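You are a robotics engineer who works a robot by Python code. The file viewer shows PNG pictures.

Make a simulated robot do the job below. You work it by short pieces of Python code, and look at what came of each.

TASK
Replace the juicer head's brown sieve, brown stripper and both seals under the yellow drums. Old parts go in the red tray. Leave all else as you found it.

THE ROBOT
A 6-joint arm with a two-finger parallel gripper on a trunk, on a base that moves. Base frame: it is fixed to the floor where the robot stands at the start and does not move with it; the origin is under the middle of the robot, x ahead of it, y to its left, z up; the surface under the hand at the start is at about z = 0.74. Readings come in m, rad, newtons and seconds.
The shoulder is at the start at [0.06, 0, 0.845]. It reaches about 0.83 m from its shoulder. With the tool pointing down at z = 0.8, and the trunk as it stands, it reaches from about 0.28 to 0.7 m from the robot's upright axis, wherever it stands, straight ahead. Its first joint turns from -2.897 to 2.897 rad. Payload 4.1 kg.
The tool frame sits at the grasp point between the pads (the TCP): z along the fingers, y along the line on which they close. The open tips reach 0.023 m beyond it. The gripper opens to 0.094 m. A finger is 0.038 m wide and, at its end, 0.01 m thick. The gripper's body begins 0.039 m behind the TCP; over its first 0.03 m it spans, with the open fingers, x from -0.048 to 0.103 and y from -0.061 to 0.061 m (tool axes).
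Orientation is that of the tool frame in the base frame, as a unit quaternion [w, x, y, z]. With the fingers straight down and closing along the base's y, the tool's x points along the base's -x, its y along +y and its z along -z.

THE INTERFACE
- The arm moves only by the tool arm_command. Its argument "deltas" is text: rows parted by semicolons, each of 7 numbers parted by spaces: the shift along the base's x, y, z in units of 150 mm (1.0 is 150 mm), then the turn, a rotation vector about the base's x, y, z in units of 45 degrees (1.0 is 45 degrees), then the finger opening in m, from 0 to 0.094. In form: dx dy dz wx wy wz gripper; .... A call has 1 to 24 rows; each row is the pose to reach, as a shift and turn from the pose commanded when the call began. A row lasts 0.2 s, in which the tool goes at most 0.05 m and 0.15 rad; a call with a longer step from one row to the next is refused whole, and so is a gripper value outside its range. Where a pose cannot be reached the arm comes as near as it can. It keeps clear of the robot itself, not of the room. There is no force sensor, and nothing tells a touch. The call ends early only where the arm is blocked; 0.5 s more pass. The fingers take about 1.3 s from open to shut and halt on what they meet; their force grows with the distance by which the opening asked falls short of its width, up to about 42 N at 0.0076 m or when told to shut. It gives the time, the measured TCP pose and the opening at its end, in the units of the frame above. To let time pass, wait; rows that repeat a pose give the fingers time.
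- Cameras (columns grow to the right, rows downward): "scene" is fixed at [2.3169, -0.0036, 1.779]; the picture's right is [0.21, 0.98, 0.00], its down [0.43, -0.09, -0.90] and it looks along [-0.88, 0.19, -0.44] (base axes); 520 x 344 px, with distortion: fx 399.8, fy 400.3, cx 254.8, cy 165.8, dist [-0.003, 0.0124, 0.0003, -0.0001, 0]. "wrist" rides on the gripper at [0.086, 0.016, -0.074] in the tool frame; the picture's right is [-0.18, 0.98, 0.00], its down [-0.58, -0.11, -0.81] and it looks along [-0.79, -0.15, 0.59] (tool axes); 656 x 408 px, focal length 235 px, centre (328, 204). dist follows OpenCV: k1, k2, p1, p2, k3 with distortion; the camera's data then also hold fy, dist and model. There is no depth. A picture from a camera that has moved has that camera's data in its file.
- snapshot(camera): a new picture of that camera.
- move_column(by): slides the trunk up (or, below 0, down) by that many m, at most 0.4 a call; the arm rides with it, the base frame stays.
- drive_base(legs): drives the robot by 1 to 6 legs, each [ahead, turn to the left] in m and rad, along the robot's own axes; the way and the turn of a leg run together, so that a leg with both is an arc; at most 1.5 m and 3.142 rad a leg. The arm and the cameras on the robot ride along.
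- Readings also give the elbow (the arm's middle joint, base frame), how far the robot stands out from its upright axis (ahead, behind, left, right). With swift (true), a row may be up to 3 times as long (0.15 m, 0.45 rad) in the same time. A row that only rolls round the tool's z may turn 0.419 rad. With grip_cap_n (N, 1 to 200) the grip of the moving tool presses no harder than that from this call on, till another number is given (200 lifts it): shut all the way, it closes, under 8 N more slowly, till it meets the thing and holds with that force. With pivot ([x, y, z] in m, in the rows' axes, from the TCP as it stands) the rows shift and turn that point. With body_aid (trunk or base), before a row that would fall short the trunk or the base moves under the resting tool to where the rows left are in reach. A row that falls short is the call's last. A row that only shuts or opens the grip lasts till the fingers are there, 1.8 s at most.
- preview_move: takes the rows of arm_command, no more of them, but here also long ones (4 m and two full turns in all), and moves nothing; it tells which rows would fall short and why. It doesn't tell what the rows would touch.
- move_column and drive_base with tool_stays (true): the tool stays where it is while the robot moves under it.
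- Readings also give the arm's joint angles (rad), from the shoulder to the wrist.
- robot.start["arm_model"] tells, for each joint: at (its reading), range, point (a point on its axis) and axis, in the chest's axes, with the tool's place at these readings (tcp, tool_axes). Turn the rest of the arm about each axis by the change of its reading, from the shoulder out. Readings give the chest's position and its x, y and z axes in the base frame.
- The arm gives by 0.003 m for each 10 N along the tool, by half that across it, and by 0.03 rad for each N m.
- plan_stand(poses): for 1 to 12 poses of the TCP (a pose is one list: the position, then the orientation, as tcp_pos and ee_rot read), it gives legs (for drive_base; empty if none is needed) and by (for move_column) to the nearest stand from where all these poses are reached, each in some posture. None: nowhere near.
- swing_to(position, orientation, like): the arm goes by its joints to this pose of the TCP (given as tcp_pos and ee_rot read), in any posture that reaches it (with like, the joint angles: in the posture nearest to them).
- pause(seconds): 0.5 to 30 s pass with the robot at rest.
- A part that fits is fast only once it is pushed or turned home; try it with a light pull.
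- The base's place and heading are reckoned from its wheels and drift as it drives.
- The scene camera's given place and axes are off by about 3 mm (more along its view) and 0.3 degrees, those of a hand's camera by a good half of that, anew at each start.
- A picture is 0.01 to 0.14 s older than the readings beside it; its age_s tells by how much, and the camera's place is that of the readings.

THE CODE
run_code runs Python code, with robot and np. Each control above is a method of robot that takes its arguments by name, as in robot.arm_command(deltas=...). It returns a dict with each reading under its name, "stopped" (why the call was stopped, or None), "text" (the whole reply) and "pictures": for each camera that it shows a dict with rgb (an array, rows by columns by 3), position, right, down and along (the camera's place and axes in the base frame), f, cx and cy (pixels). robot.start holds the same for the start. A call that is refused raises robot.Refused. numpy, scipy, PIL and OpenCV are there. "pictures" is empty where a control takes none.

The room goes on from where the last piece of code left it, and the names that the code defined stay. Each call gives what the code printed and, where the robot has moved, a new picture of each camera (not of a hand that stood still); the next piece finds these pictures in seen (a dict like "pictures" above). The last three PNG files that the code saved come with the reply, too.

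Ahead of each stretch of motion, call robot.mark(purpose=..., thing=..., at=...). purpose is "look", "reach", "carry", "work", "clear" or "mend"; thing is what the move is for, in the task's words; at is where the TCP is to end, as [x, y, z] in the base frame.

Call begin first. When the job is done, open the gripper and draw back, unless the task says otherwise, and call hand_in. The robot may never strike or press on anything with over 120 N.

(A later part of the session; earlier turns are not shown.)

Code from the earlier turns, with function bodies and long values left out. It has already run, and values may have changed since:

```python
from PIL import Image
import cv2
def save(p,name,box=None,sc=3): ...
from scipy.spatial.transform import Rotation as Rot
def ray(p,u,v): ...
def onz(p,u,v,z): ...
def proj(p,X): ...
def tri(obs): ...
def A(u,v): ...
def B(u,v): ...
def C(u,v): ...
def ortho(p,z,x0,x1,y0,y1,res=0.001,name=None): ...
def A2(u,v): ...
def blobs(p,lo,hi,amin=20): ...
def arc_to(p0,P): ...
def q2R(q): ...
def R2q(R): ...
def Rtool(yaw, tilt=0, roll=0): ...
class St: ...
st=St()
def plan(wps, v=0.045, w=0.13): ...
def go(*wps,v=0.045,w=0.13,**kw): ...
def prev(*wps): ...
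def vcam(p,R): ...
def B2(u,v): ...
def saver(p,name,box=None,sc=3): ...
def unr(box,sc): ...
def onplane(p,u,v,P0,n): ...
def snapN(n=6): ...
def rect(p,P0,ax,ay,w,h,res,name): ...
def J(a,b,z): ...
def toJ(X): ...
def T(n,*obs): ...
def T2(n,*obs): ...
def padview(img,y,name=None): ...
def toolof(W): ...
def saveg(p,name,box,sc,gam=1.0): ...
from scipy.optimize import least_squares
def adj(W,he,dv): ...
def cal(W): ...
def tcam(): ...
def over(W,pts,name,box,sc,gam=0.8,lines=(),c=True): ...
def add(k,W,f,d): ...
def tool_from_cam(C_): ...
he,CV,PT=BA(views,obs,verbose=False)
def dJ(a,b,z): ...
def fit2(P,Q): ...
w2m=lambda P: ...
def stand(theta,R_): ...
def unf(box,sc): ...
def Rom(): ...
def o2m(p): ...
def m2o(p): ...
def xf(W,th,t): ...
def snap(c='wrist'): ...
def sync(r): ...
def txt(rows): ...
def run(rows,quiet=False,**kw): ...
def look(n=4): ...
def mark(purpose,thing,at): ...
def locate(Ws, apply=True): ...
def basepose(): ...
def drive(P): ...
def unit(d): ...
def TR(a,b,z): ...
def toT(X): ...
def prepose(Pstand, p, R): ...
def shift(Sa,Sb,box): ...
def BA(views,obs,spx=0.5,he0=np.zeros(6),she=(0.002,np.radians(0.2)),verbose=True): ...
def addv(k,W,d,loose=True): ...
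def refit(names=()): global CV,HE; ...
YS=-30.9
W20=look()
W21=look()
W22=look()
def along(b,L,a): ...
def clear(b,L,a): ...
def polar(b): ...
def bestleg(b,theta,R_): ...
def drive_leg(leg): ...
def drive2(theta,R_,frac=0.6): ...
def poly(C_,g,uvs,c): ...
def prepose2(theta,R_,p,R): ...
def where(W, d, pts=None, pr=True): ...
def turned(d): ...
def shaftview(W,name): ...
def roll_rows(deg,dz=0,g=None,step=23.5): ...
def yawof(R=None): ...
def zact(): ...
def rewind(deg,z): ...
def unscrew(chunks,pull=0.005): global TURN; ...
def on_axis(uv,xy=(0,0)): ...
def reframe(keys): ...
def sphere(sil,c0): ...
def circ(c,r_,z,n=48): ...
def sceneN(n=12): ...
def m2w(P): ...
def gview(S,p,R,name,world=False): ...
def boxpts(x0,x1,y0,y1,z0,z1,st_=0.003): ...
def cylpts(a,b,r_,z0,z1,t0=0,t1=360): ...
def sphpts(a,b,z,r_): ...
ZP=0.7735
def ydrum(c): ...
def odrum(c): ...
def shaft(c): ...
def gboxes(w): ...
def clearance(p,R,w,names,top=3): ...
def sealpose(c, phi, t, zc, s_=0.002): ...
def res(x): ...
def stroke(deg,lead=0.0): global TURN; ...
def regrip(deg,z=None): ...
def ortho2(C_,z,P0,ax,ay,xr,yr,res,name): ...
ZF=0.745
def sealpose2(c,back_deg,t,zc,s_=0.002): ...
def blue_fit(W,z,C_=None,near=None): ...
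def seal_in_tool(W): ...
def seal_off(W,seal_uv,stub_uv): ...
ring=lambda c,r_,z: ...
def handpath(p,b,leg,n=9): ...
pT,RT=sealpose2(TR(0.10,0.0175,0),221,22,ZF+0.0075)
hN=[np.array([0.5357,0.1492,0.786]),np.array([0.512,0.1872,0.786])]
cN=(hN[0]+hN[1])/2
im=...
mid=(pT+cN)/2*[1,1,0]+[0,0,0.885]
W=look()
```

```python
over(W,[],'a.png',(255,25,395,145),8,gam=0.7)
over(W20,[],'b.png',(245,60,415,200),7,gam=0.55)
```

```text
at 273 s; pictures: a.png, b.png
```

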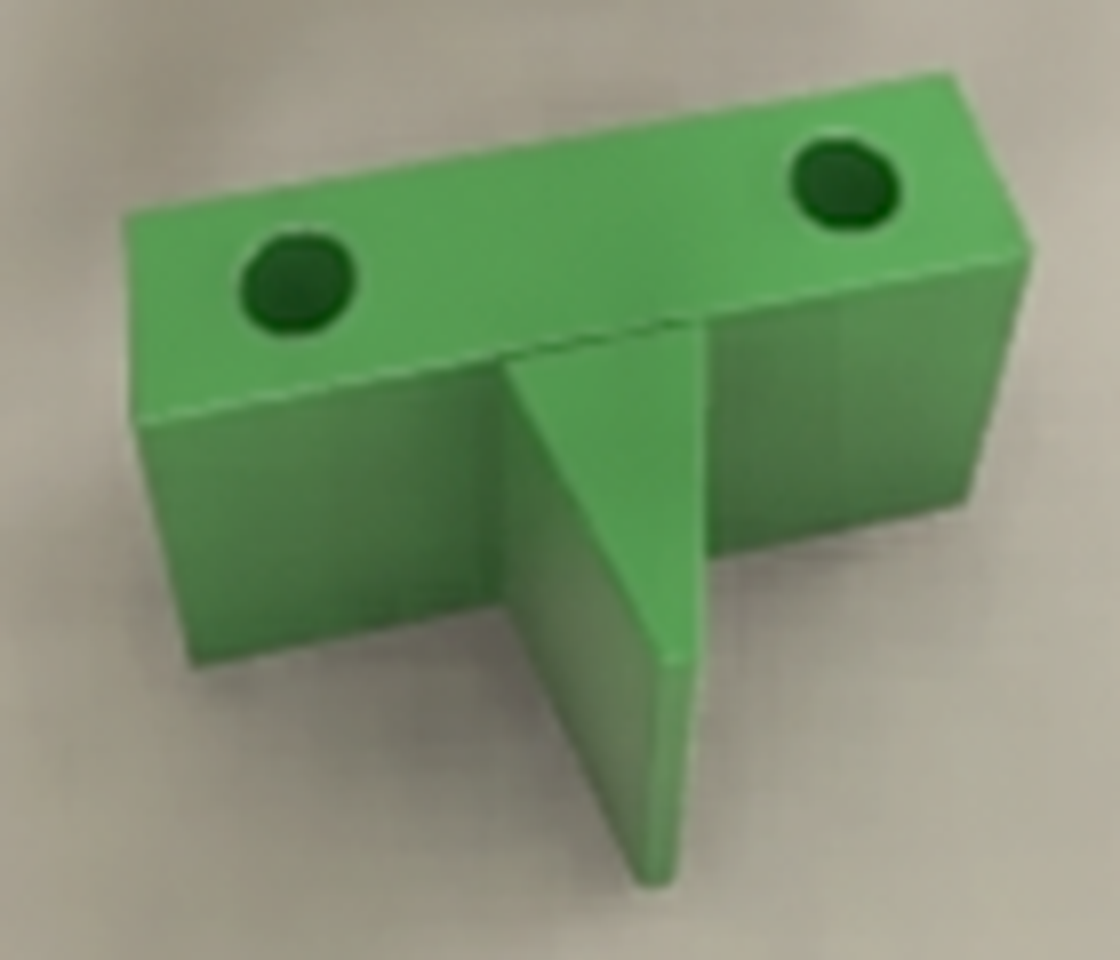

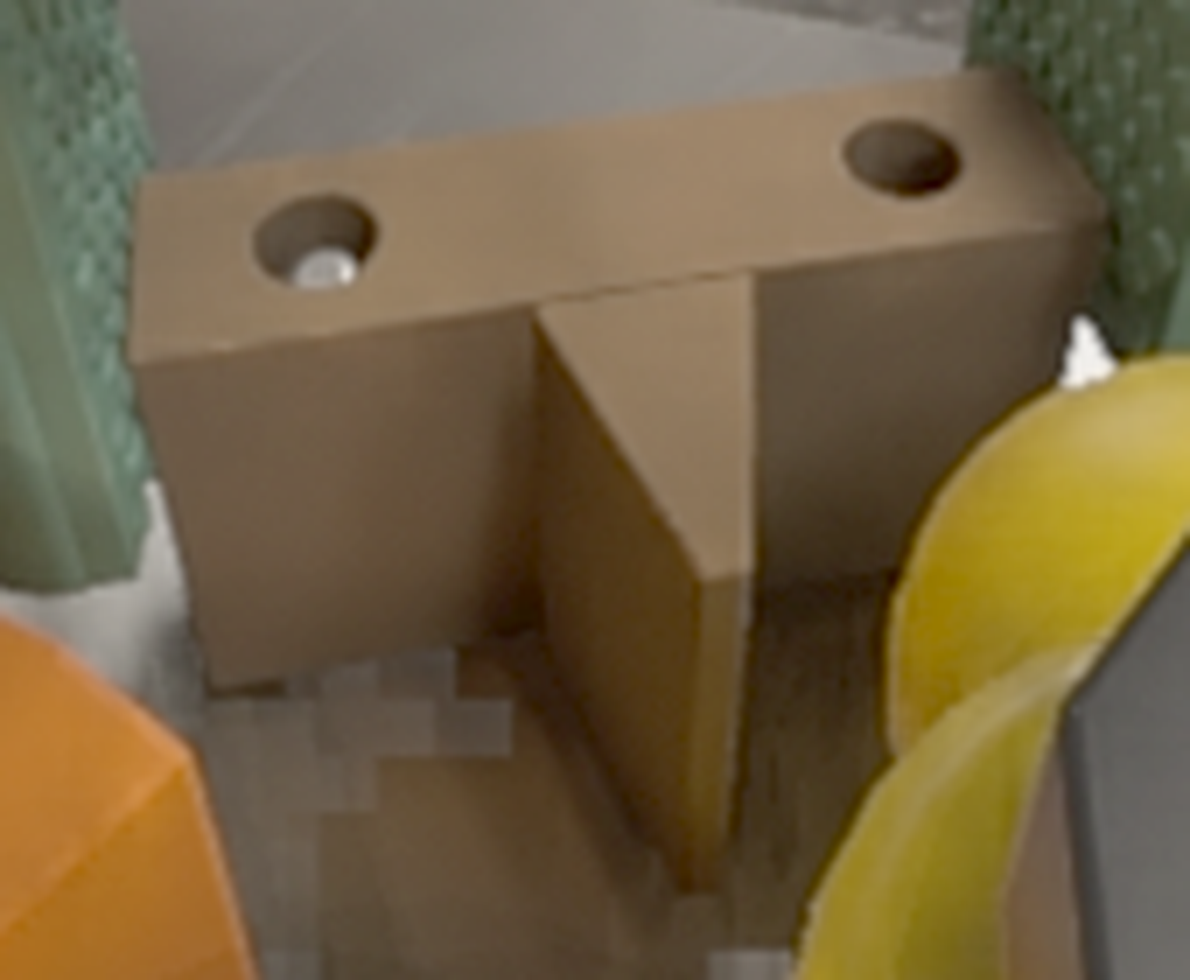

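```python
ua=unr((255,25,395,145),8); ub=unr((245,60,415,200),7)
dn={'hP':ua(297,283),'hM':ua(845,184),'bP':ua(123,216),'bM':ua(950,70),'fP':ua(137,424),'fM':ua(1032,250),'lP':ua(193,668),'lM':ua(968,503),'wt':ua(676,657),'wb':ua(656,888)}
do={'hP':ub(315,241),'hM':ub(901,157),'bP':ub(142,181),'bM':ub(1003,67),'fP':ub(132,361),'fM':ub(1112,218),'lP':ub(212,692),'wt':ub(726,576),'wb':ub(703,895)}
def smodel(m):
    w,L,H,wt,hs=m[0],0.070,m[1],m[2],m[3]
    return dict(hP=(0,hs,0),hM=(0,-hs,0),bP=(-w,L/2,0),bM=(-w,-L/2,0),fP=(w,L/2,0),fM=(w,-L/2,0),lP=(w,L/2,H),lM=(w,-L/2,H),wt=(wt,0,0.0005),wb=(wt,0,H))
def sres(x,m,d):
    M=smodel(m); P=Rot.from_rotvec(x[3:]).apply(np.array([M[k] for k in d],float))+x[:3]
    return (proj(tcam(),P)-np.array(list(d.values()))).ravel()
so=least_squares(lambda x:np.r_[sres(x[:6],x[12:],dn),sres(x[6:12],x[12:],do)],[0,0,0.06,0,0,0,0,0,0.009,0,0,0,0.009,0.04,0.03,0.022],x_scale=0.001)
SM=so.x[12:]; print('model',SM); print('new',so.x[:3],np.degrees(so.x[3:6]).round(2)); print('old',so.x[6:9],np.degrees(so.x[9:12]).round(2)); print(so.fun.round(1))
XOLD=so.x[6:12]
p0,R0=toolof(W); pm=(p0+W['tcp'])/2
cS=pm+R0.apply(so.x[:3]); RSn=R0*Rot.from_rotvec(so.x[3:6]); print(cS,yawof(RSn))
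```

```text
model [0.009  0.0395 0.0321 0.0224]
new [ 0.002  -0.0025  0.0594] [ 0.23  0.35 -0.57]
old [ 0.0004 -0.0003  0.0116] [-0.31  0.56 -0.72]
[ 0.3  0.   0.4  0.1 -0.6  0.5  0.3  0.1  0.4 -0.  -0.  -0.3 -0.1 -0.1  0.1 -0.2 -0.3 -0.2 -0.4  0.3  0.   0.  -0.1 -0.3  0.4 -0.  -1.  -0.   0.  -0.1  0.9
  0.1 -0.1  0.1 -0.2  0.2 -0.   0. ]
[0.5237 0.1644 0.7859] 32.694966119996934
at 273 s; pictures: none, as the robot has not moved
```

```python
pG=st.p+st.R.apply([0.0016,-0.0022,0.0485]); print(pG)
mark('reach','new green stripper',pG)
go((pG+[0,0,0.02],Rtool(32),None,0.03),(pG,None,None,0.02))
go((None,None,0.0))
W=look(); W94=W
over(W,[],'a.png',(245,60,415,200),7,gam=0.7)
pI=J(0.1255,-0.02,0.93)
pp,Rp=prepose2(73,0.77,pI,Rtool(YS)); print(YS,pp,toJ(pp),yawof(Rp),polar(basepose()))
b=basepose(); leg=bestleg(b,73,0.77); handpath(pp,b,leg); print(clear(b,*leg))
```

```text
[0.5237 0.1655 0.7975]
t 273.5 J [-0.5429  0.1271  0.7962] errJ mm [ 1.3 -0.1 -1.3] deg [0.   0.   0.08] grip 0.0874 stop None {}
t 274.8 J [-0.5431  0.1266  0.796 ] errJ mm [ 1.1 -0.6 -1.5] deg [-0.03  0.11  0.08] grip 0.0693 stop None {}
cam-tool J [-0.5438  0.1268  0.796 ] read J [-0.5431  0.1266  0.796 ] cmd J [-0.5442  0.1272  0.7975] rot err [0.01 0.07 0.01]
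-30.9 [0.5391 0.0012 0.93  ] [-0.448  -0.0069  0.93  ] -114.49892767313099 (np.float64(-24.13100237231875), np.float64(0.8015573687783095), np.float64(7.851578863447088))
0.0 [0.5391 0.0012 0.93  ] J [-0.448  -0.0069  0.93  ] polar [-24.131   0.802   7.852]
0.12 [ 0.5683 -0.0715  0.93  ] J [-0.3862 -0.0551  0.93  ] polar [-12.566   0.781   6.737]
0.25 [ 0.6102 -0.1378  0.93  ] J [-0.3166 -0.0912  0.93  ] polar [-0.689  0.764  5.309]
0.38 [ 0.6634 -0.1953  0.93  ] J [-0.2416 -0.1141  0.93  ] polar [11.451  0.752  3.619]
0.5 [ 0.7262 -0.2422  0.93  ] J [-0.1637 -0.123   0.93  ] polar [23.779  0.744  1.741]
0.62 [ 0.7964 -0.277   0.93  ] J [-0.0855 -0.1176  0.93  ] polar [36.201  0.742 -0.231]
0.75 [ 0.8718 -0.2985  0.93  ] J [-0.0096 -0.0982  0.93  ] polar [48.61   0.745 -2.19 ]
0.88 [ 0.9498 -0.3059  0.93  ] J [ 0.0616 -0.0653  0.93  ] polar [60.902  0.754 -4.032]
1.0 [ 1.0279 -0.299   0.93  ] J [ 0.1256 -0.02    0.93  ] polar [72.986  0.768 -5.667]
0.06
at 275 s; pictures: scene, wrist, a.png
```

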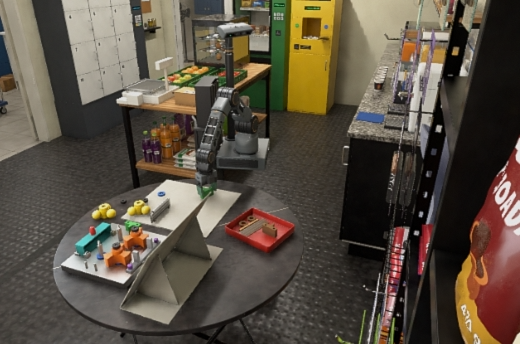

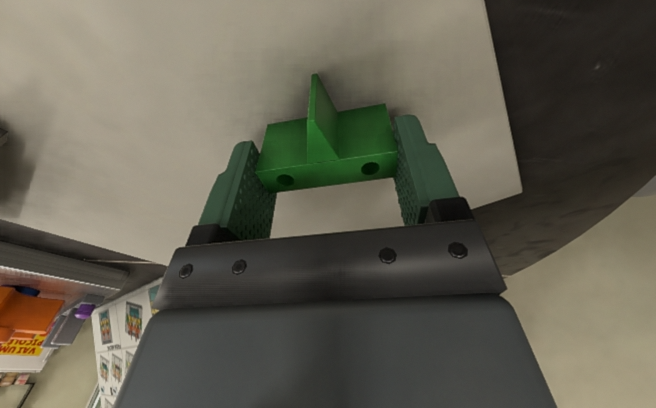

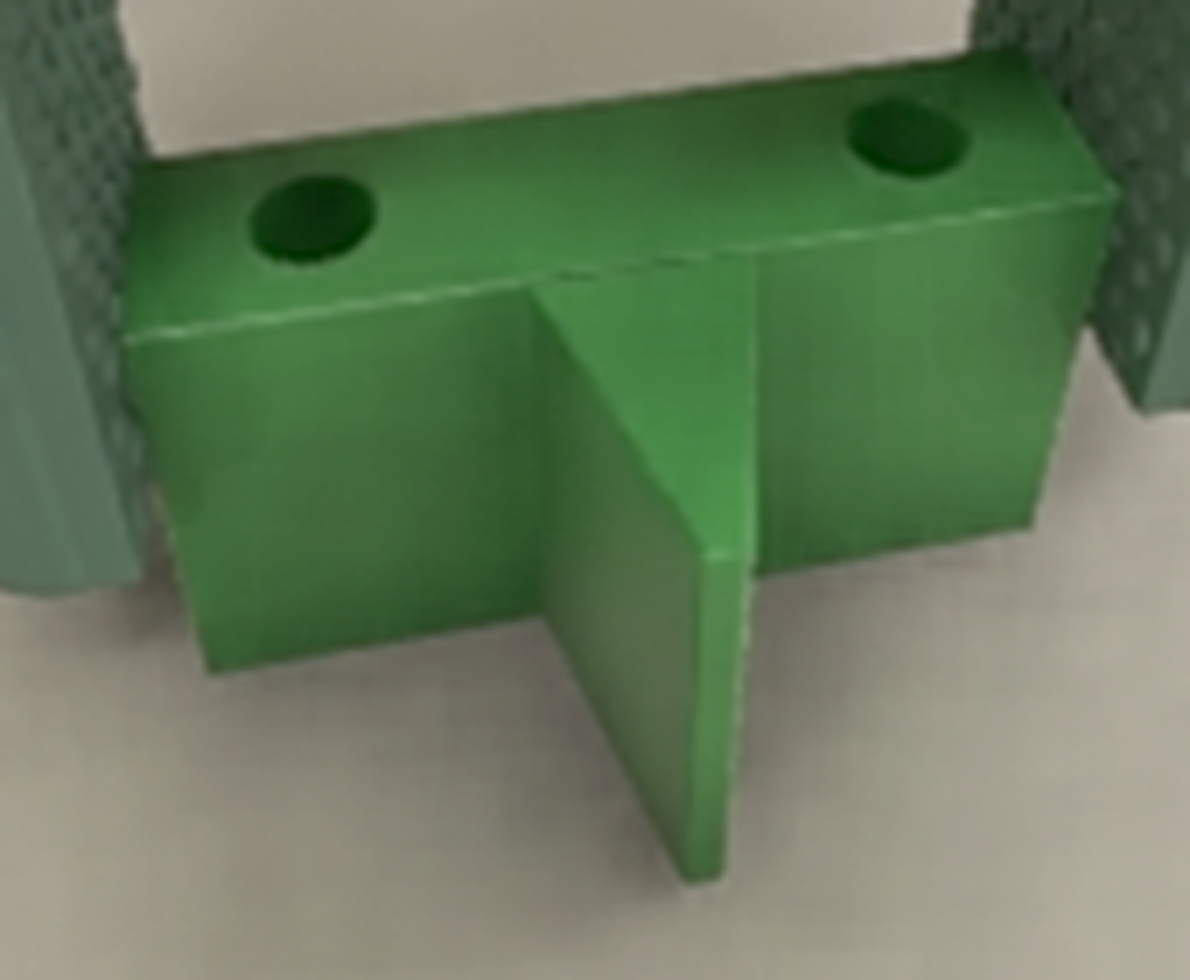

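```python
ub=unr((245,60,415,200),7)
dn={'hP':ub(313,219),'hM':ub(908,138),'bP':ub(137,162),'fP':ub(124,341),'fM':ub(1118,194),'lP':ub(209,675),'lM':ub(1033,527),'wt':ub(727,553),'wb':ub(704,882)}
so=least_squares(lambda x:sres(x,SM,dn),[0,0,0.01,0,0,0],x_scale=0.001); XNEW=so.x; print(XNEW[:3],np.degrees(XNEW[3:]).round(2),so.fun.round(1))
mark('carry','new green stripper',J(0.127,-0.0195,0.8205))
wps=[(st.p+[0,0,0.04],None,None,0.03),((st.p+pp)/2*[1,1,0]+[0,0,0.90],Rtool(-41),None),(pp,Rp,None)]
prev(*[w_[:2] for w_ in wps])
go(*wps,v=0.045,w=0.145)
drive2(73,0.77,0.6)
W=look(); W95=W
nm=['nutOR','stubR','pinF','pinN','trFR','trBR','red','plFR','plBR','otip']
over(W,[PT[n] for n in nm],'a.png',(0,0,656,408),2,gam=0.7)
print(toJ(st.p),yawof())
```

```text
[ 0.0007 -0.0003  0.0091] [ 0.03  0.43 -0.39] [ 0.2 -0.   0.1  0.1  0.3  0.4 -0.2  0.2  0.4 -0.2 -0.3 -0.1 -0.1 -0.2 -0.1 -0.3 -0.3  0.1]
every row is in reach
t 279.3 J [-0.4468 -0.0054  0.9317] errJ mm [1.2 1.6 1.7] deg [ 0.26  0.02 -0.04] grip 0.0693 stop None {}
leg [-0.773  0.875] clear 0.101
t 283.5 stopped None polar [31.869  0.753  1.241] grip 0.0693
leg [-0.543  0.633] clear 0.063
t 286.8 stopped None polar [72.9    0.766 -2.319] grip 0.0693
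cam-tool J [ 0.0873 -0.0085  0.9311] read J [ 0.0886 -0.0082  0.9314] cmd J [ 0.0879 -0.0083  0.9313] rot err [-0.07  0.01  0.09]
[ 0.0879 -0.0083  0.9313] -27.651110289234865
at 287 s; pictures: scene, wrist, a.png
```

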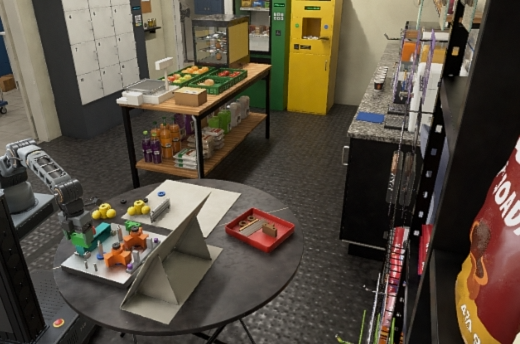

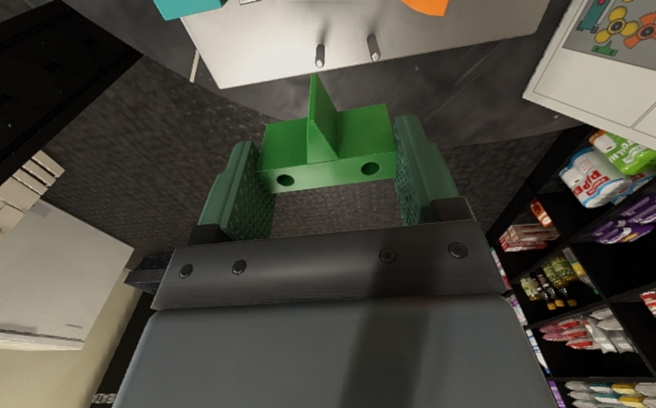

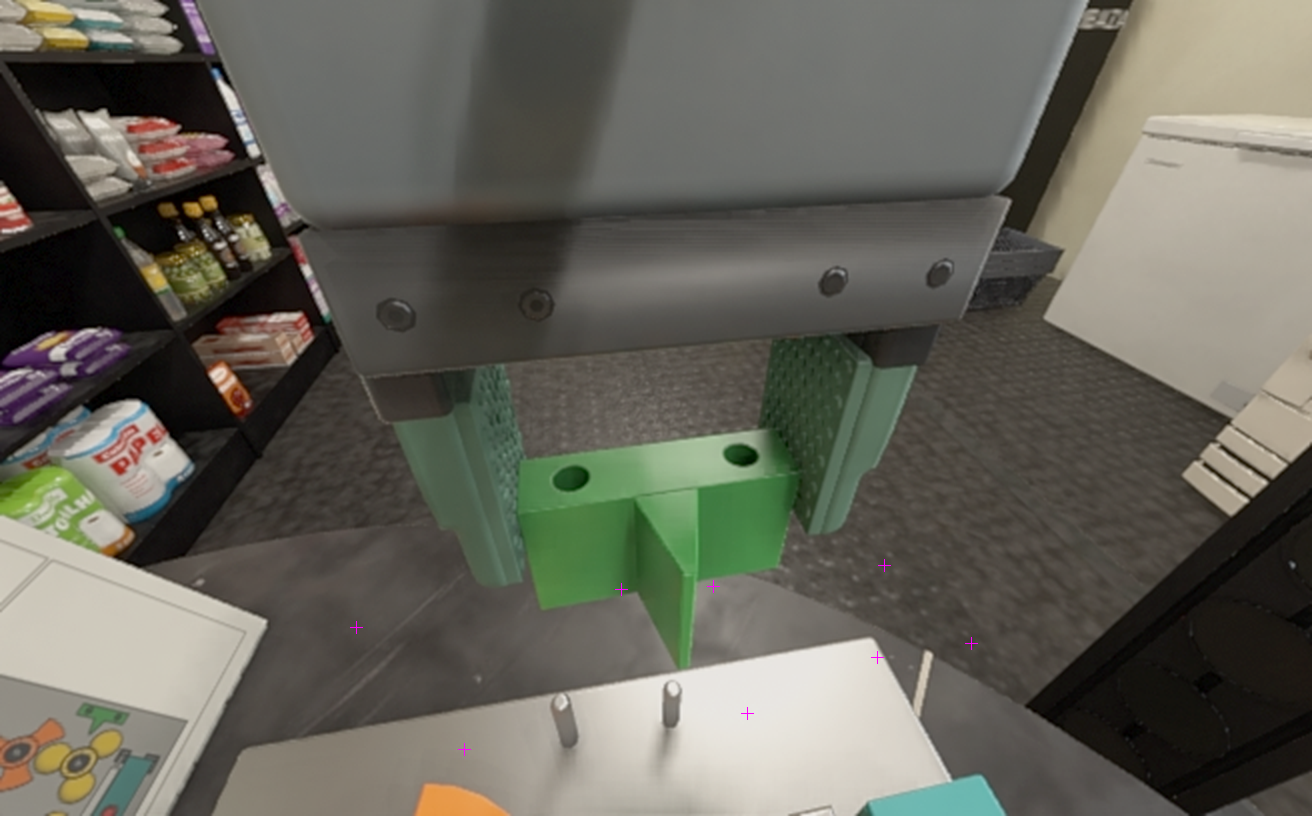

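```python
over(W,[],'a.png',(140,0,400,100),5,gam=0.8)
over(W,[],'b.png',(380,0,580,80),6,gam=0.8)
for n in ['pinF','pinN','plFR','plBR','trFR','trBR','otip','otip2','obot']: print(n,toJ(PT[n]))
```

```text
pinF [0.1262 0.002  0.8081]
pinN [ 0.1251 -0.042   0.8033]
plFR [ 0.1422 -0.1486  0.7744]
plBR [0.1465 0.1378 0.7727]
trFR [ 0.0742 -0.131   0.8238]
trBR [ 0.0743 -0.0921  0.8235]
otip [0.0241 0.0105 0.8226]
otip2 [0.0048 0.0435 0.823 ]
obot [0.0241 0.0108 0.7833]
at 287 s; pictures: a.png, b.png
```

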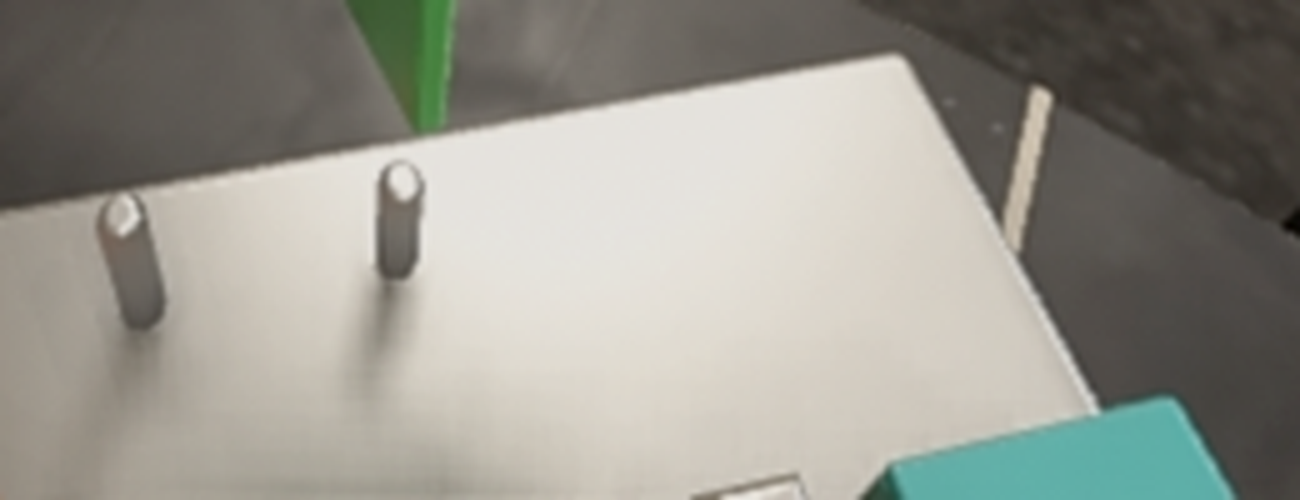

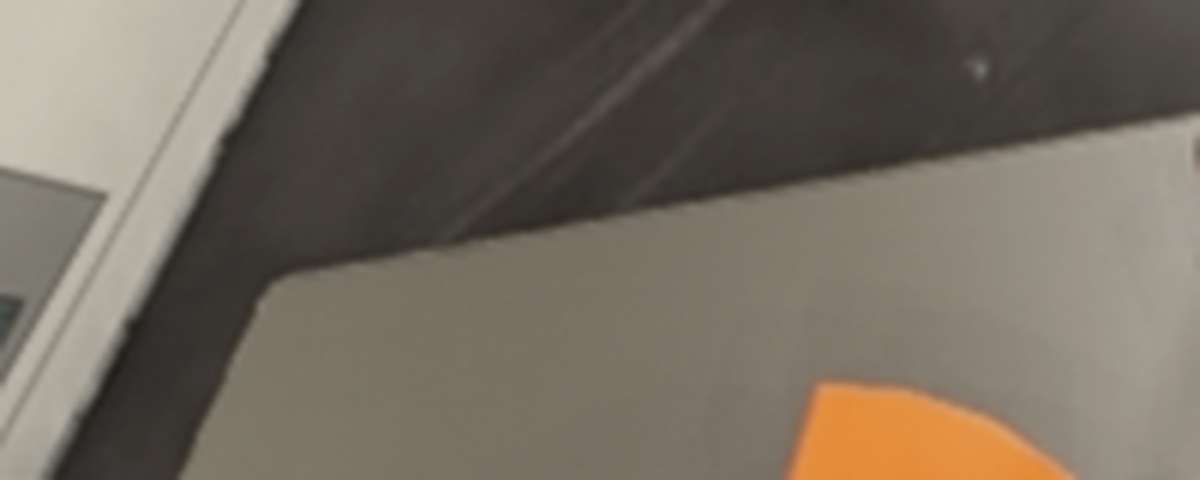

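```python
ua=unr((140,0,400,100),5); ub=unr((380,0,580,80),6)
d={'pinF':ua(122,207),'pinN':ua(401,174),'plFR':ua(903,52),'trFR':ua(1174,395),'trBR':ua(889,466),'plBR':ub(272,276)}
locate([(W,d)])
print(toJ(st.p),yawof(),polar(basepose()),clear(basepose(),0,0))
print(st.r['joint angles'])
pI=J(0.126,-0.0198,0.8695)
prev((pI,Rtool(YS)),(pI-[0,0,0.05],None))
p1,R1=sealpose2(PT['seal1'],-37,41,0.7485); prev((J(0.126,-0.02,0.92),Rtool(YS)),(p1+[0,0,0.1],R1),(p1,R1))
for n,z in [('drumR',0.8144),('drumL',0.809),('knobR',0.777),('knobL',0.77),('nsL',0.82)]:
    p=np.r_[PT[n][:2],z]; print(n,np.linalg.norm(p[:2]-basepose()[:2])); prev((J(0.126,-0.02,0.92),Rtool(YS)),(p+[0,0,0.1],Rtool(59.2)),(p,None))
over(W22,[],'a.png',(270,70,400,150),9,gam=0.6)
```

```text
turn deg -2.15 shift at tool mm [ 22.9 -44.9  -0.1] res [ 0.3 -0.5 -0.1 -0.7  0.4 -0.2  0.1  0.  -0.5  0.5  0.   0.5 -0.1]
[ 0.1304 -0.0356  0.9313] -29.805941273266473 (np.float64(74.05503934448615), np.float64(0.7921408386753508), np.float64(-5.628892095556637)) 0.093
[2.082, 0.869, 0.0, 0.93, 0.002, 1.347, 1.199]
every row is in reach
every row is in reach
drumR 0.5597047732103941
every row is in reach
drumL 0.3999356787417804
every row is in reach
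knobR 0.5842593018200827
every row is in reach
knobL 0.48696427023311784
every row is in reach
nsL 0.6998755405454331
would fall short: row 2, 3 (row 2: the arm is stretched; short by 0.068 m and 0.192 rad; no clear posture reaches the last pose from here; it does with the tool turned by [0.489, 0.175, 0.0] rad about the base axes; with body_aid the robot looks for a place from which the rows are in reach)
at 287 s; pictures: scene, wrist, a.png
```

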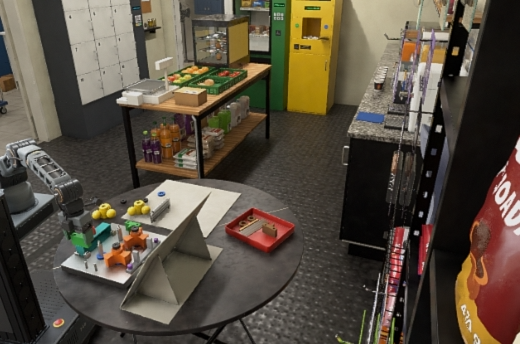

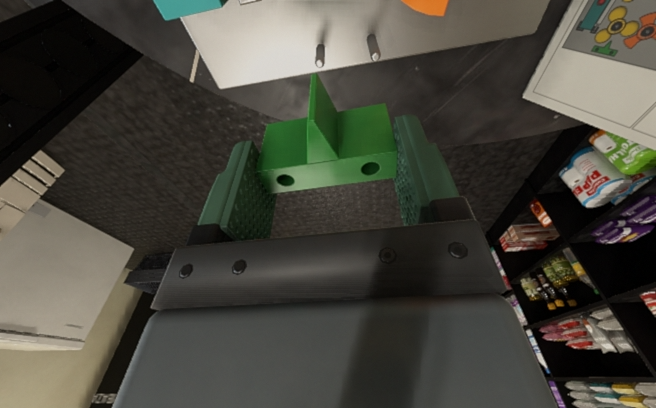

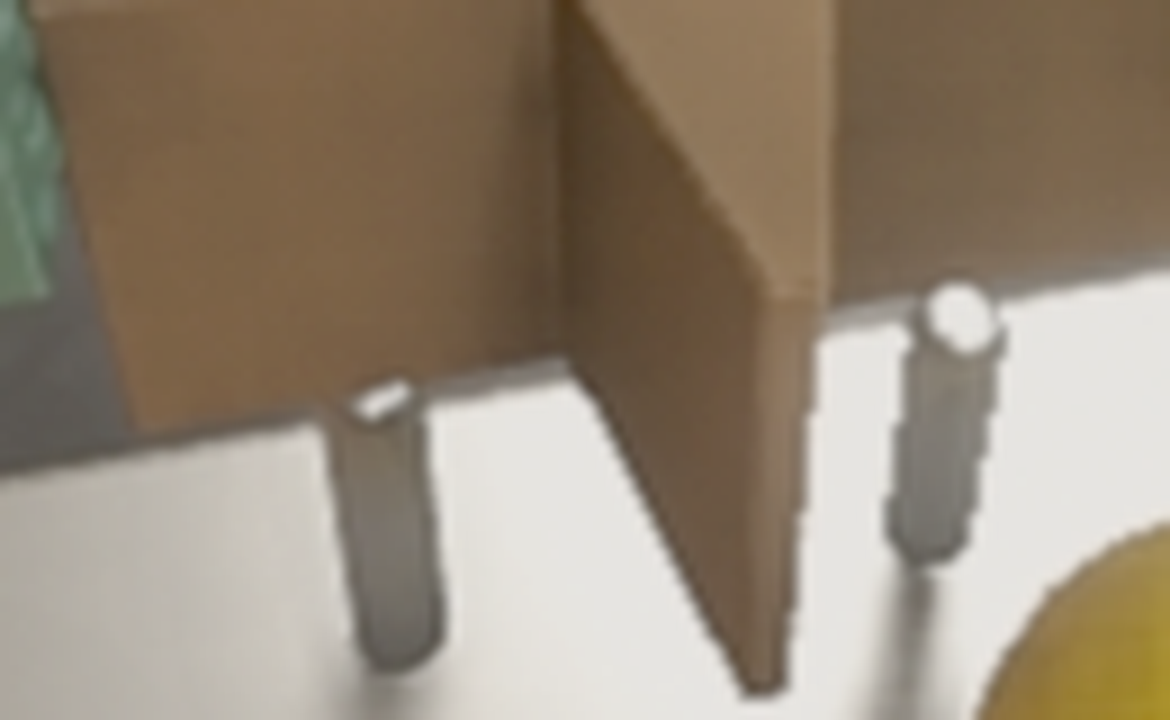

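```python
pI=J(0.1262,-0.0198,0.8650)
go((pI+[0,0,0.025],Rtool(YS),None,0.035),(pI,None,None,0.02))
W=look(); W96=W
over(W,[PT['pinF'],PT['pinN'],np.r_[PT['pinF'][:2],ZP],np.r_[PT['pinN'][:2],ZP]],'a.png',(270,70,400,150),9,gam=0.6)
over(W,[PT[n] for n in nm],'b.png',(120,0,600,200),2.7,gam=0.7)
```

```text
t 287.9 J [ 0.1268 -0.0204  0.8646] errJ mm [ 0.6 -0.5 -0.4] deg [-0.22  0.07  0.04] grip 0.0693 stop None {}
cam-tool J [ 0.126  -0.0205  0.865 ] read J [ 0.1268 -0.0204  0.8646] cmd J [ 0.1263 -0.0198  0.865 ] rot err [-0.21  0.17 -0.  ]
at 288 s; pictures: scene, wrist, a.png, b.png
```

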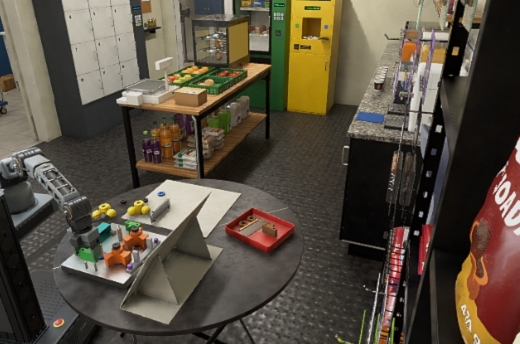

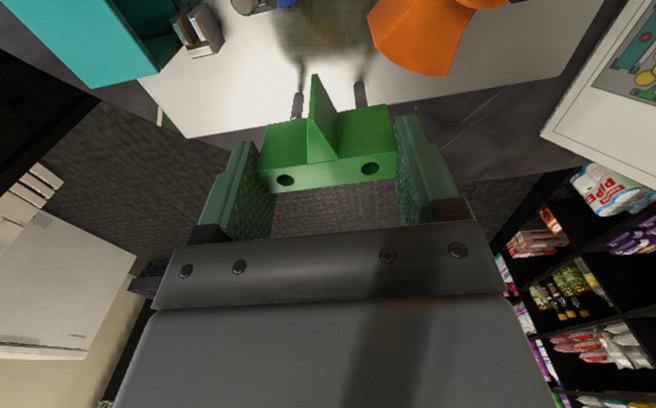

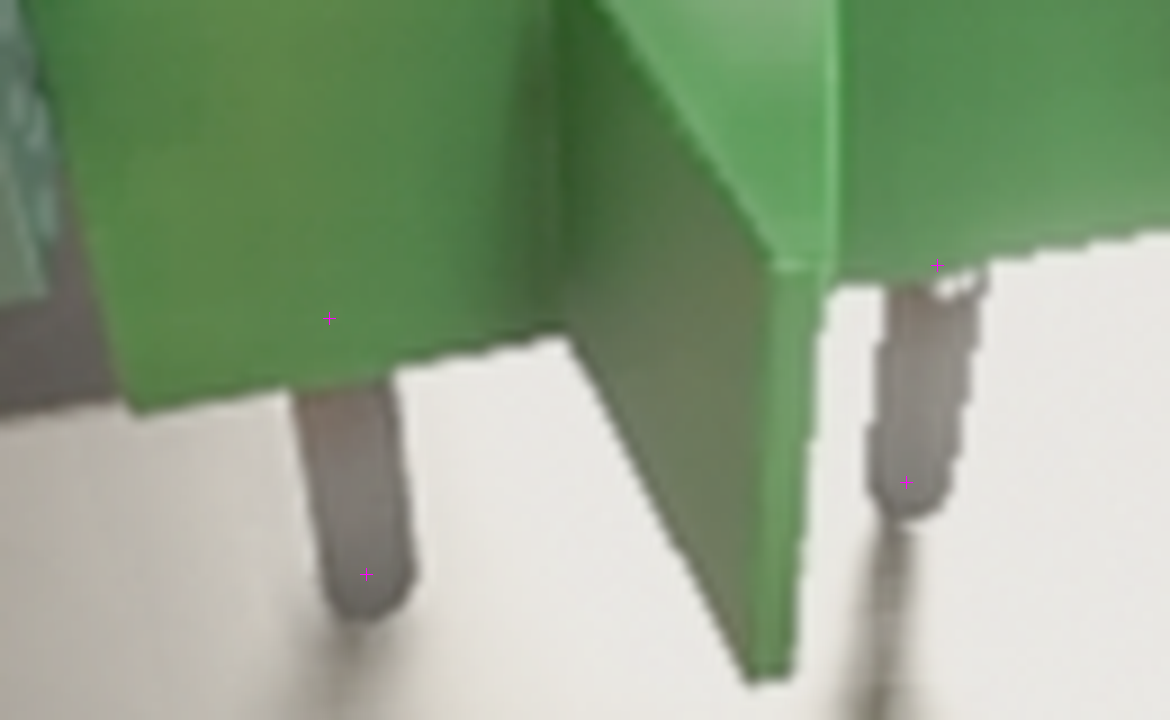

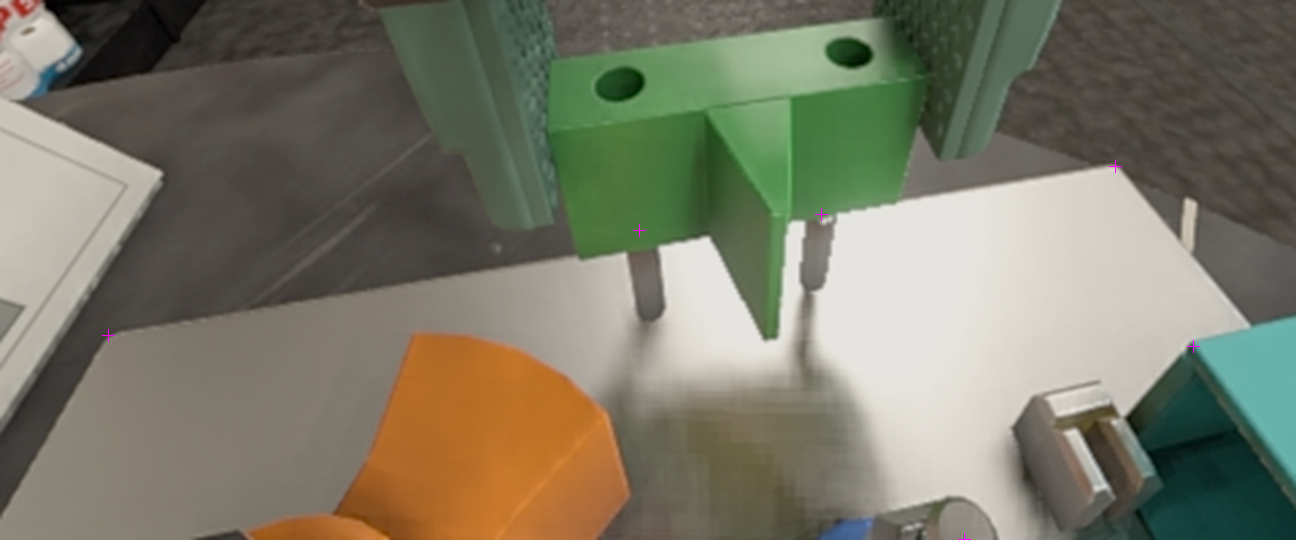

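```python
ua=unr((270,70,400,150),9); ub=unr((120,0,600,200),2.7)
PT['pinFb']=np.r_[PT['pinF'][:2],ZP]; PT['pinNb']=np.r_[PT['pinN'][:2],ZP]
def holes(p,R,X):
    M=smodel(SM); P=Rot.from_rotvec(X[3:]).apply(np.array([M['hP'],M['hM']],float)+[0,0,SM[1]])+X[:3]
    return [toJ(p+R.apply(q)) for q in P]
p,R,C_=where(W,{'pinFb':ua(368,578),'pinNb':ua(907,483),'plFR':ub(1116,165),'plBR':ub(108,337),'trBR':ub(1191,345)})
print(holes(p,R,XNEW))
p2,R2,_=where(W22,{'pinFb':ua(397,630),'pinNb':ua(927,528),'pinN':ua(960,312)}); print(holes(p2,R2,XOLD))
print(holes(*toolof(W20),XOLD)); print(holes(*toolof(W21),XOLD)); print(toJ(PT['pinF']),toJ(PT['pinN']))
```

```text
true tool J [ 0.1259 -0.0205  0.8653] true-cmd mm [-0.4 -0.7  0.3] rot [-0.18  0.14 -0.12] px [ 0.2  0.3  0.1  0.   0.5 -0.1 -0.   0.  -0.5 -0.1]
[array([0.125 , 0.0014, 0.8166]), array([ 0.1247, -0.0433,  0.8168])]
true tool J [ 0.1276 -0.0188  0.8702] true-cmd mm [ 0.5  0.7 -1.3] rot [-0.12  0.15 -0.24] px [ 0.1  0.6 -0.1  0.1 -0.  -0.7]
[array([0.127 , 0.0034, 0.8192]), array([ 0.1266, -0.0413,  0.8191])]
[array([0.1264, 0.0039, 0.7706]), array([ 0.1263, -0.0408,  0.7704])]
[array([0.1263, 0.0027, 0.7925]), array([ 0.1262, -0.042 ,  0.7923])]
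[0.1262 0.002  0.8081] [ 0.1251 -0.042   0.8033]
at 288 s; pictures: none, as the robot has not moved
```

```python
r=go((dJ(0.0009,0.001,-0.005),None,None,0.005),(dJ(0.0009,0.001,-0.018),None,None,0.006))
W=look(); W97=W
over(W,[PT['pinFb'],PT['pinNb']],'a.png',(245,60,415,200),7,gam=0.6)
```

```text
t 289.3 J [ 0.1282 -0.0194  0.8468] errJ mm [ 1.1 -0.6 -0.2] deg [-0.22  0.07  0.04] grip 0.0693 stop None {}
cam-tool J [ 0.1266 -0.0185  0.8479] read J [ 0.1282 -0.0194  0.8468] cmd J [ 0.1272 -0.0188  0.847 ] rot err [-0.16  0.15  0.01]
at 289 s; pictures: scene, wrist, a.png
```

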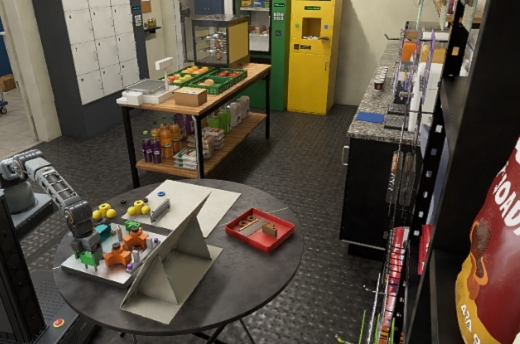

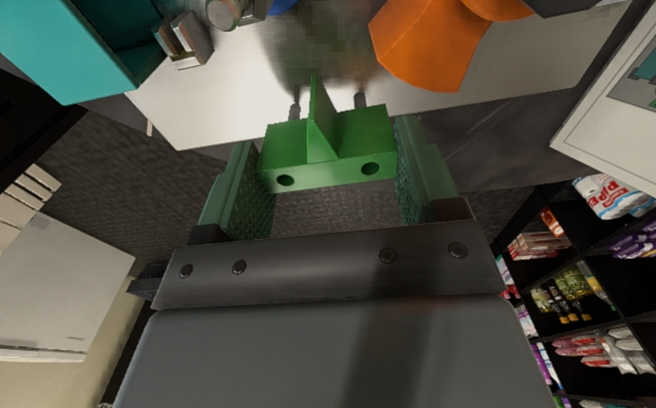

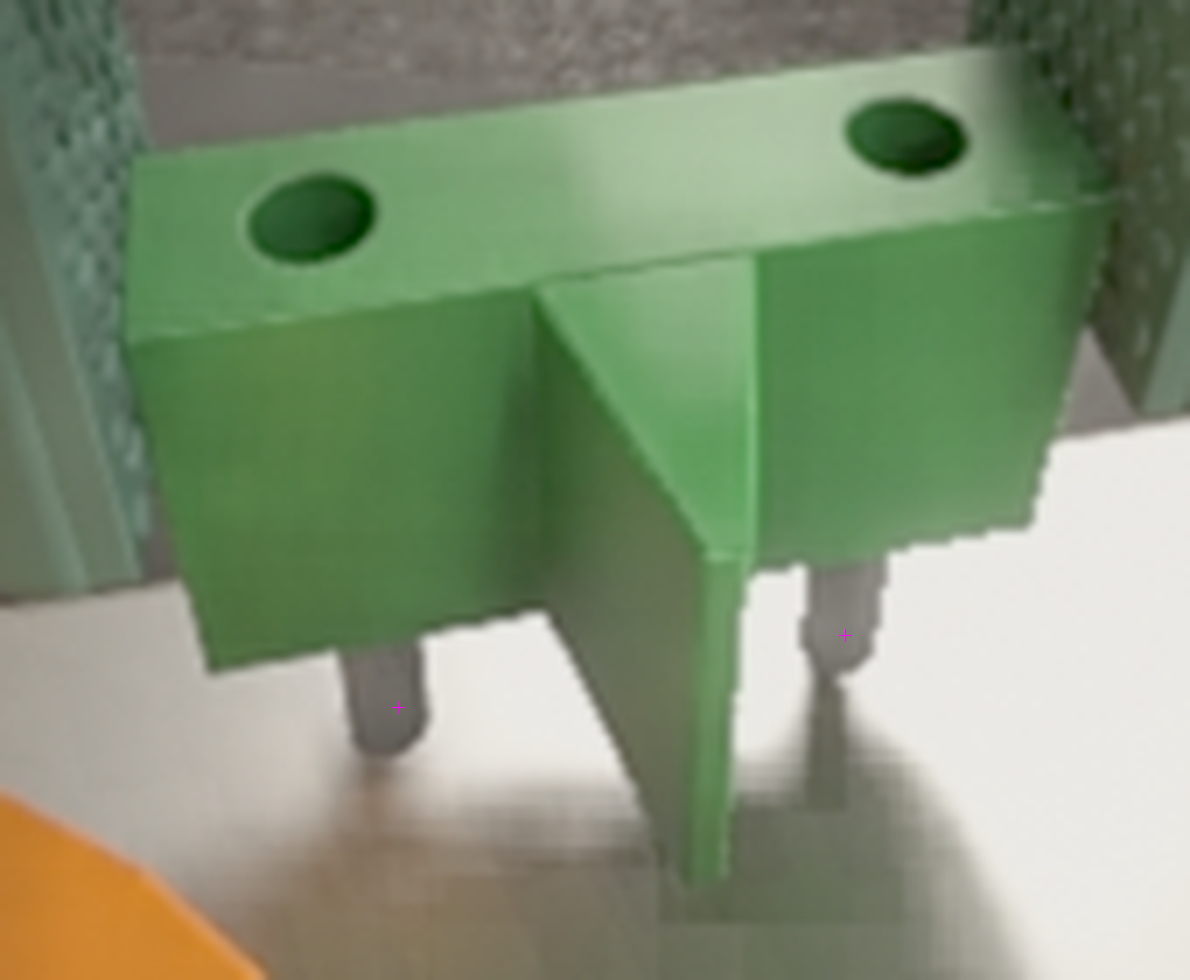

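```python
pH=st.p.copy(); pH[2]=0.820
mark('work','new green stripper',pH)
r=go((pH+[0,0,0.003],None,None,0.014),(pH-[0,0,0.0055],None,None,0.005))
W=look(); W98=W
over(W,[PT['pinF'],PT['pinN']],'a.png',(245,60,415,200),7,gam=0.6)
print(holes((toolof(W)[0]+W['tcp'])/2,toolof(W)[1],XNEW))
```

```text
t 290.4 J [ 0.128  -0.0179  0.8203] errJ mm [0.9 0.9 5.8] deg [0.04 0.11 0.04] grip 0.0693 stop None {}
cam-tool J [ 0.127  -0.0187  0.8211] read J [ 0.128  -0.0179  0.8203] cmd J [ 0.1272 -0.0188  0.8145] rot err [-0.1   0.11 -0.01]
[array([0.1266, 0.0036, 0.772 ]), array([ 0.1264, -0.0411,  0.7722])]
at 290 s; pictures: scene, wrist, a.png
```

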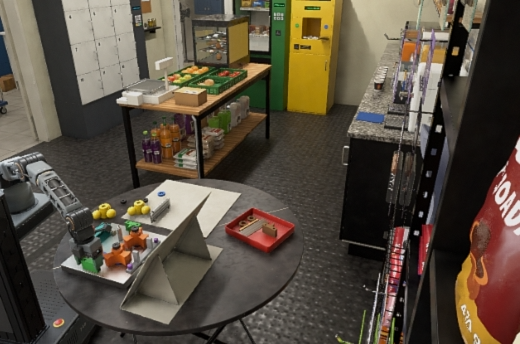

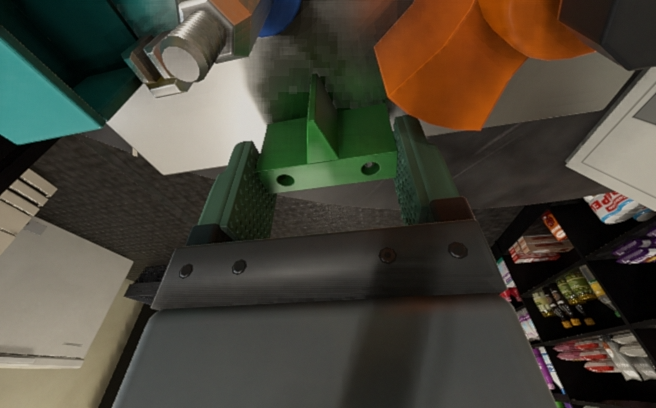

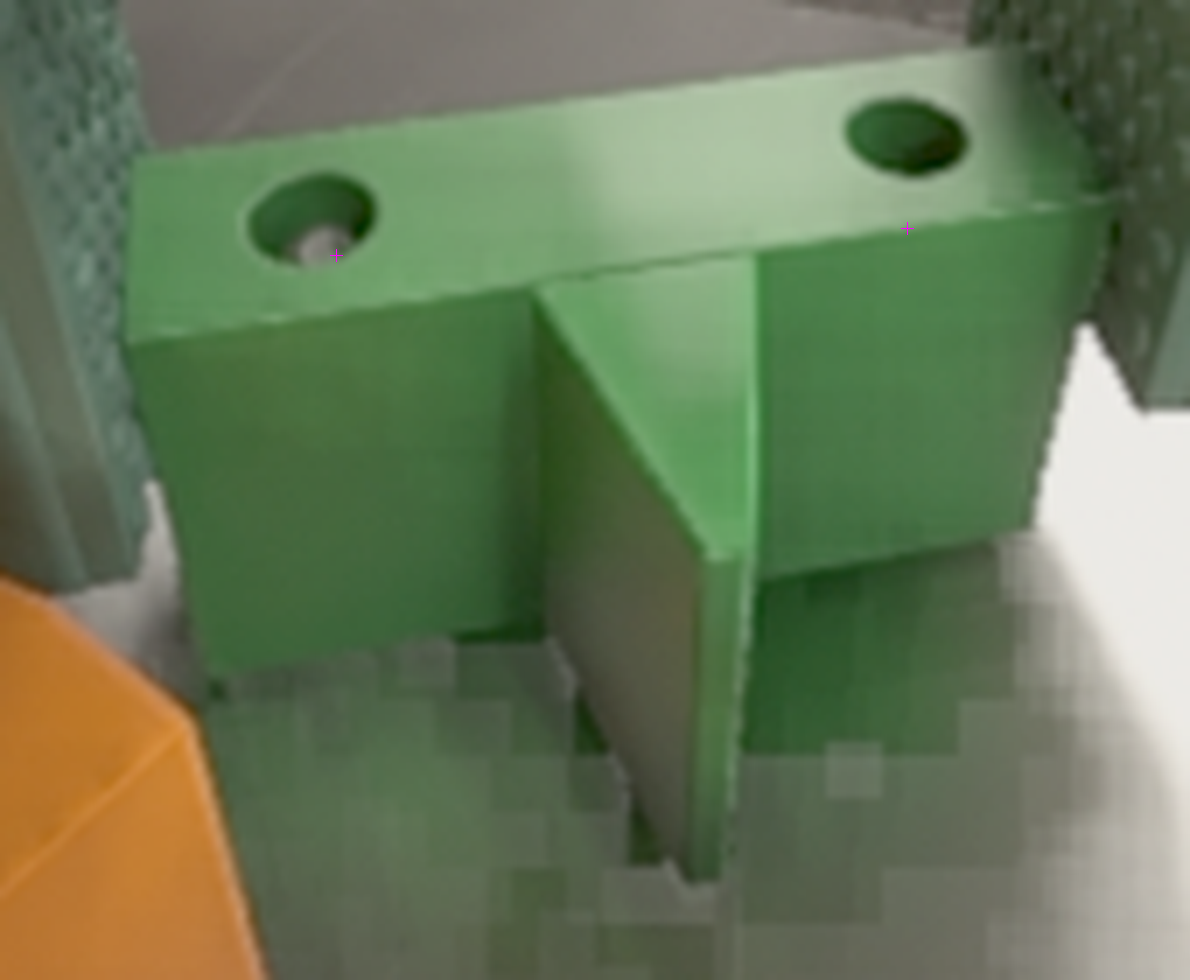

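```python
p=st.p.copy(); p[2]=0.8238
r=go((p,None,None,0.005))
W=look(); W99=W
over(W,[PT['pinF'],PT['pinN']],'a.png',(245,60,415,200),7,gam=0.6)
def flow(Wa,Wb,box):
    g=lambda W_:cv2.cvtColor(W_['rgb'],cv2.COLOR_RGB2GRAY)[box[1]:box[3],box[0]:box[2]].astype(np.float32)
    return np.round(cv2.phaseCorrelate(g(Wa),g(Wb),cv2.createHanningWindow((box[2]-box[0],box[3]-box[1]),cv2.CV_32F))[0],2)
print('stub shift px',flow(W98,W99,(130,10,250,110)),'per mm',(proj(cal(W98),[PT['stubR']-[0,0,0.001]])-proj(cal(W98),[PT['stubR']])).round(2))
```

```text
t 291.0 J [ 0.1279 -0.0179  0.8205] errJ mm [ 0.7  0.9 -3.3] deg [-0.22  0.07 -0.07] grip 0.0693 stop None {}
cam-tool J [ 0.1278 -0.0187  0.8227] read J [ 0.1279 -0.0179  0.8205] cmd J [ 0.1272 -0.0188  0.8238] rot err [-0.2   0.03 -0.09]
stub shift px [0.01 0.53] per mm [[ 2.02 -2.47]]
at 291 s; pictures: scene, wrist, a.png
```

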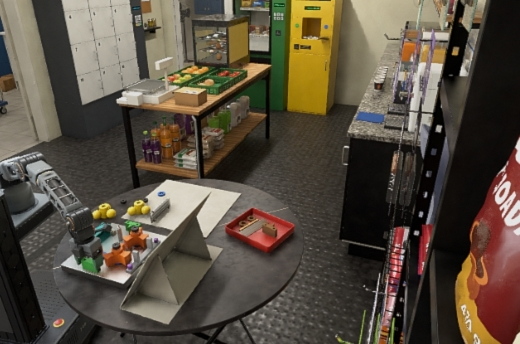

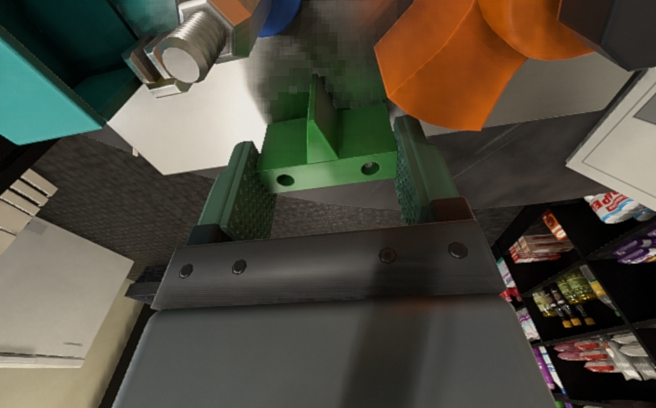

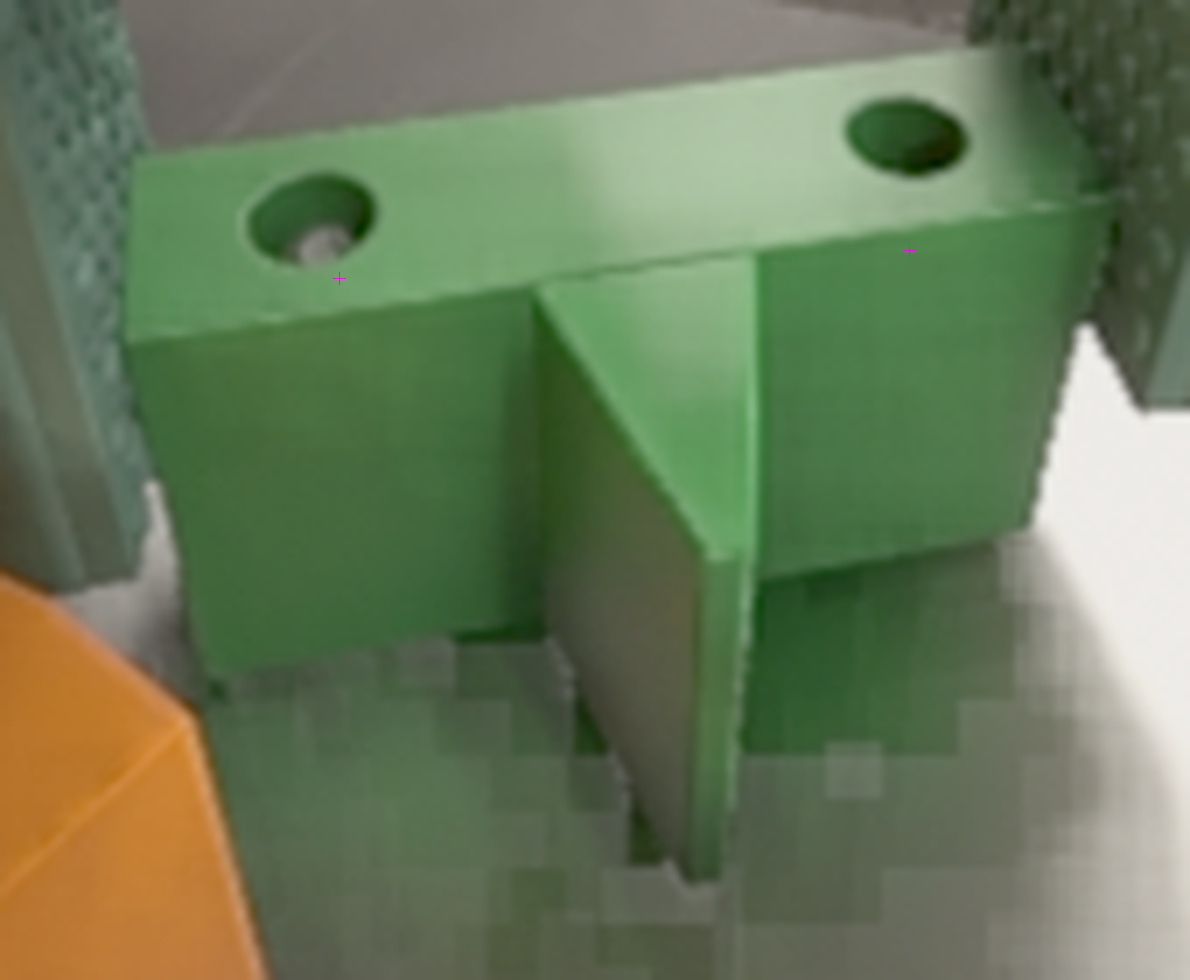

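```python
p=st.p.copy(); p[2]=0.8212
mark('clear','new green stripper',p+[0,0,0.08])
go((p,None,None),(None,None,0.084),quiet=True)
W=look(); W100=W
p1,R1=sealpose2(PT['seal1'],-37.25,41,0.7485)
go((p+[0,0,0.05],None,None,0.035),quiet=True) if False else None
mark('reach','new blue seal',p1)
go((p+[0,0,0.04],None,None,0.03),(J(0.09,-0.03,0.905),Rtool(-32,-5),0.075),(J(-0.15,-0.08,0.92),Rtool(-35,-25),0.06),(p1+[0.03,-0.02,0.10],R1,0.05),(p1+[0,0,0.045],R1,0.05,0.035),v=0.048)
W=look(); W101=W
over(W,[PT['seal1']],'a.png',(230,70,430,240),5,gam=0.7)
print(PT['seal1'],blue_fit(W,0.7465+0.0075))
```

```text
cam-tool J [ 0.1264 -0.0176  0.8209] read J [ 0.1276 -0.0187  0.82  ] cmd J [ 0.1272 -0.0188  0.8212] rot err [-0.29  0.04 -0.08]
t 296.2 J [-0.4752 -0.0996  0.8223] errJ mm [ 1.8 -0.2 -0.4] deg [ 0.12 -0.22 -0.16] grip 0.0498 stop None {}
cam-tool J [-0.4753 -0.0991  0.8241] read J [-0.4752 -0.0996  0.8223] cmd J [-0.477  -0.0994  0.8227] rot err [ 0.08 -0.25 -0.04]
[ 0.4654 -0.0625  0.7573] [(array([ 0.4683, -0.0647,  0.0192]), 'outer', np.float64(0.1)), (array([ 0.4682, -0.064 ,  0.0092]), 'hole', np.float64(0.14))]
at 296 s; pictures: scene, wrist, a.png
```

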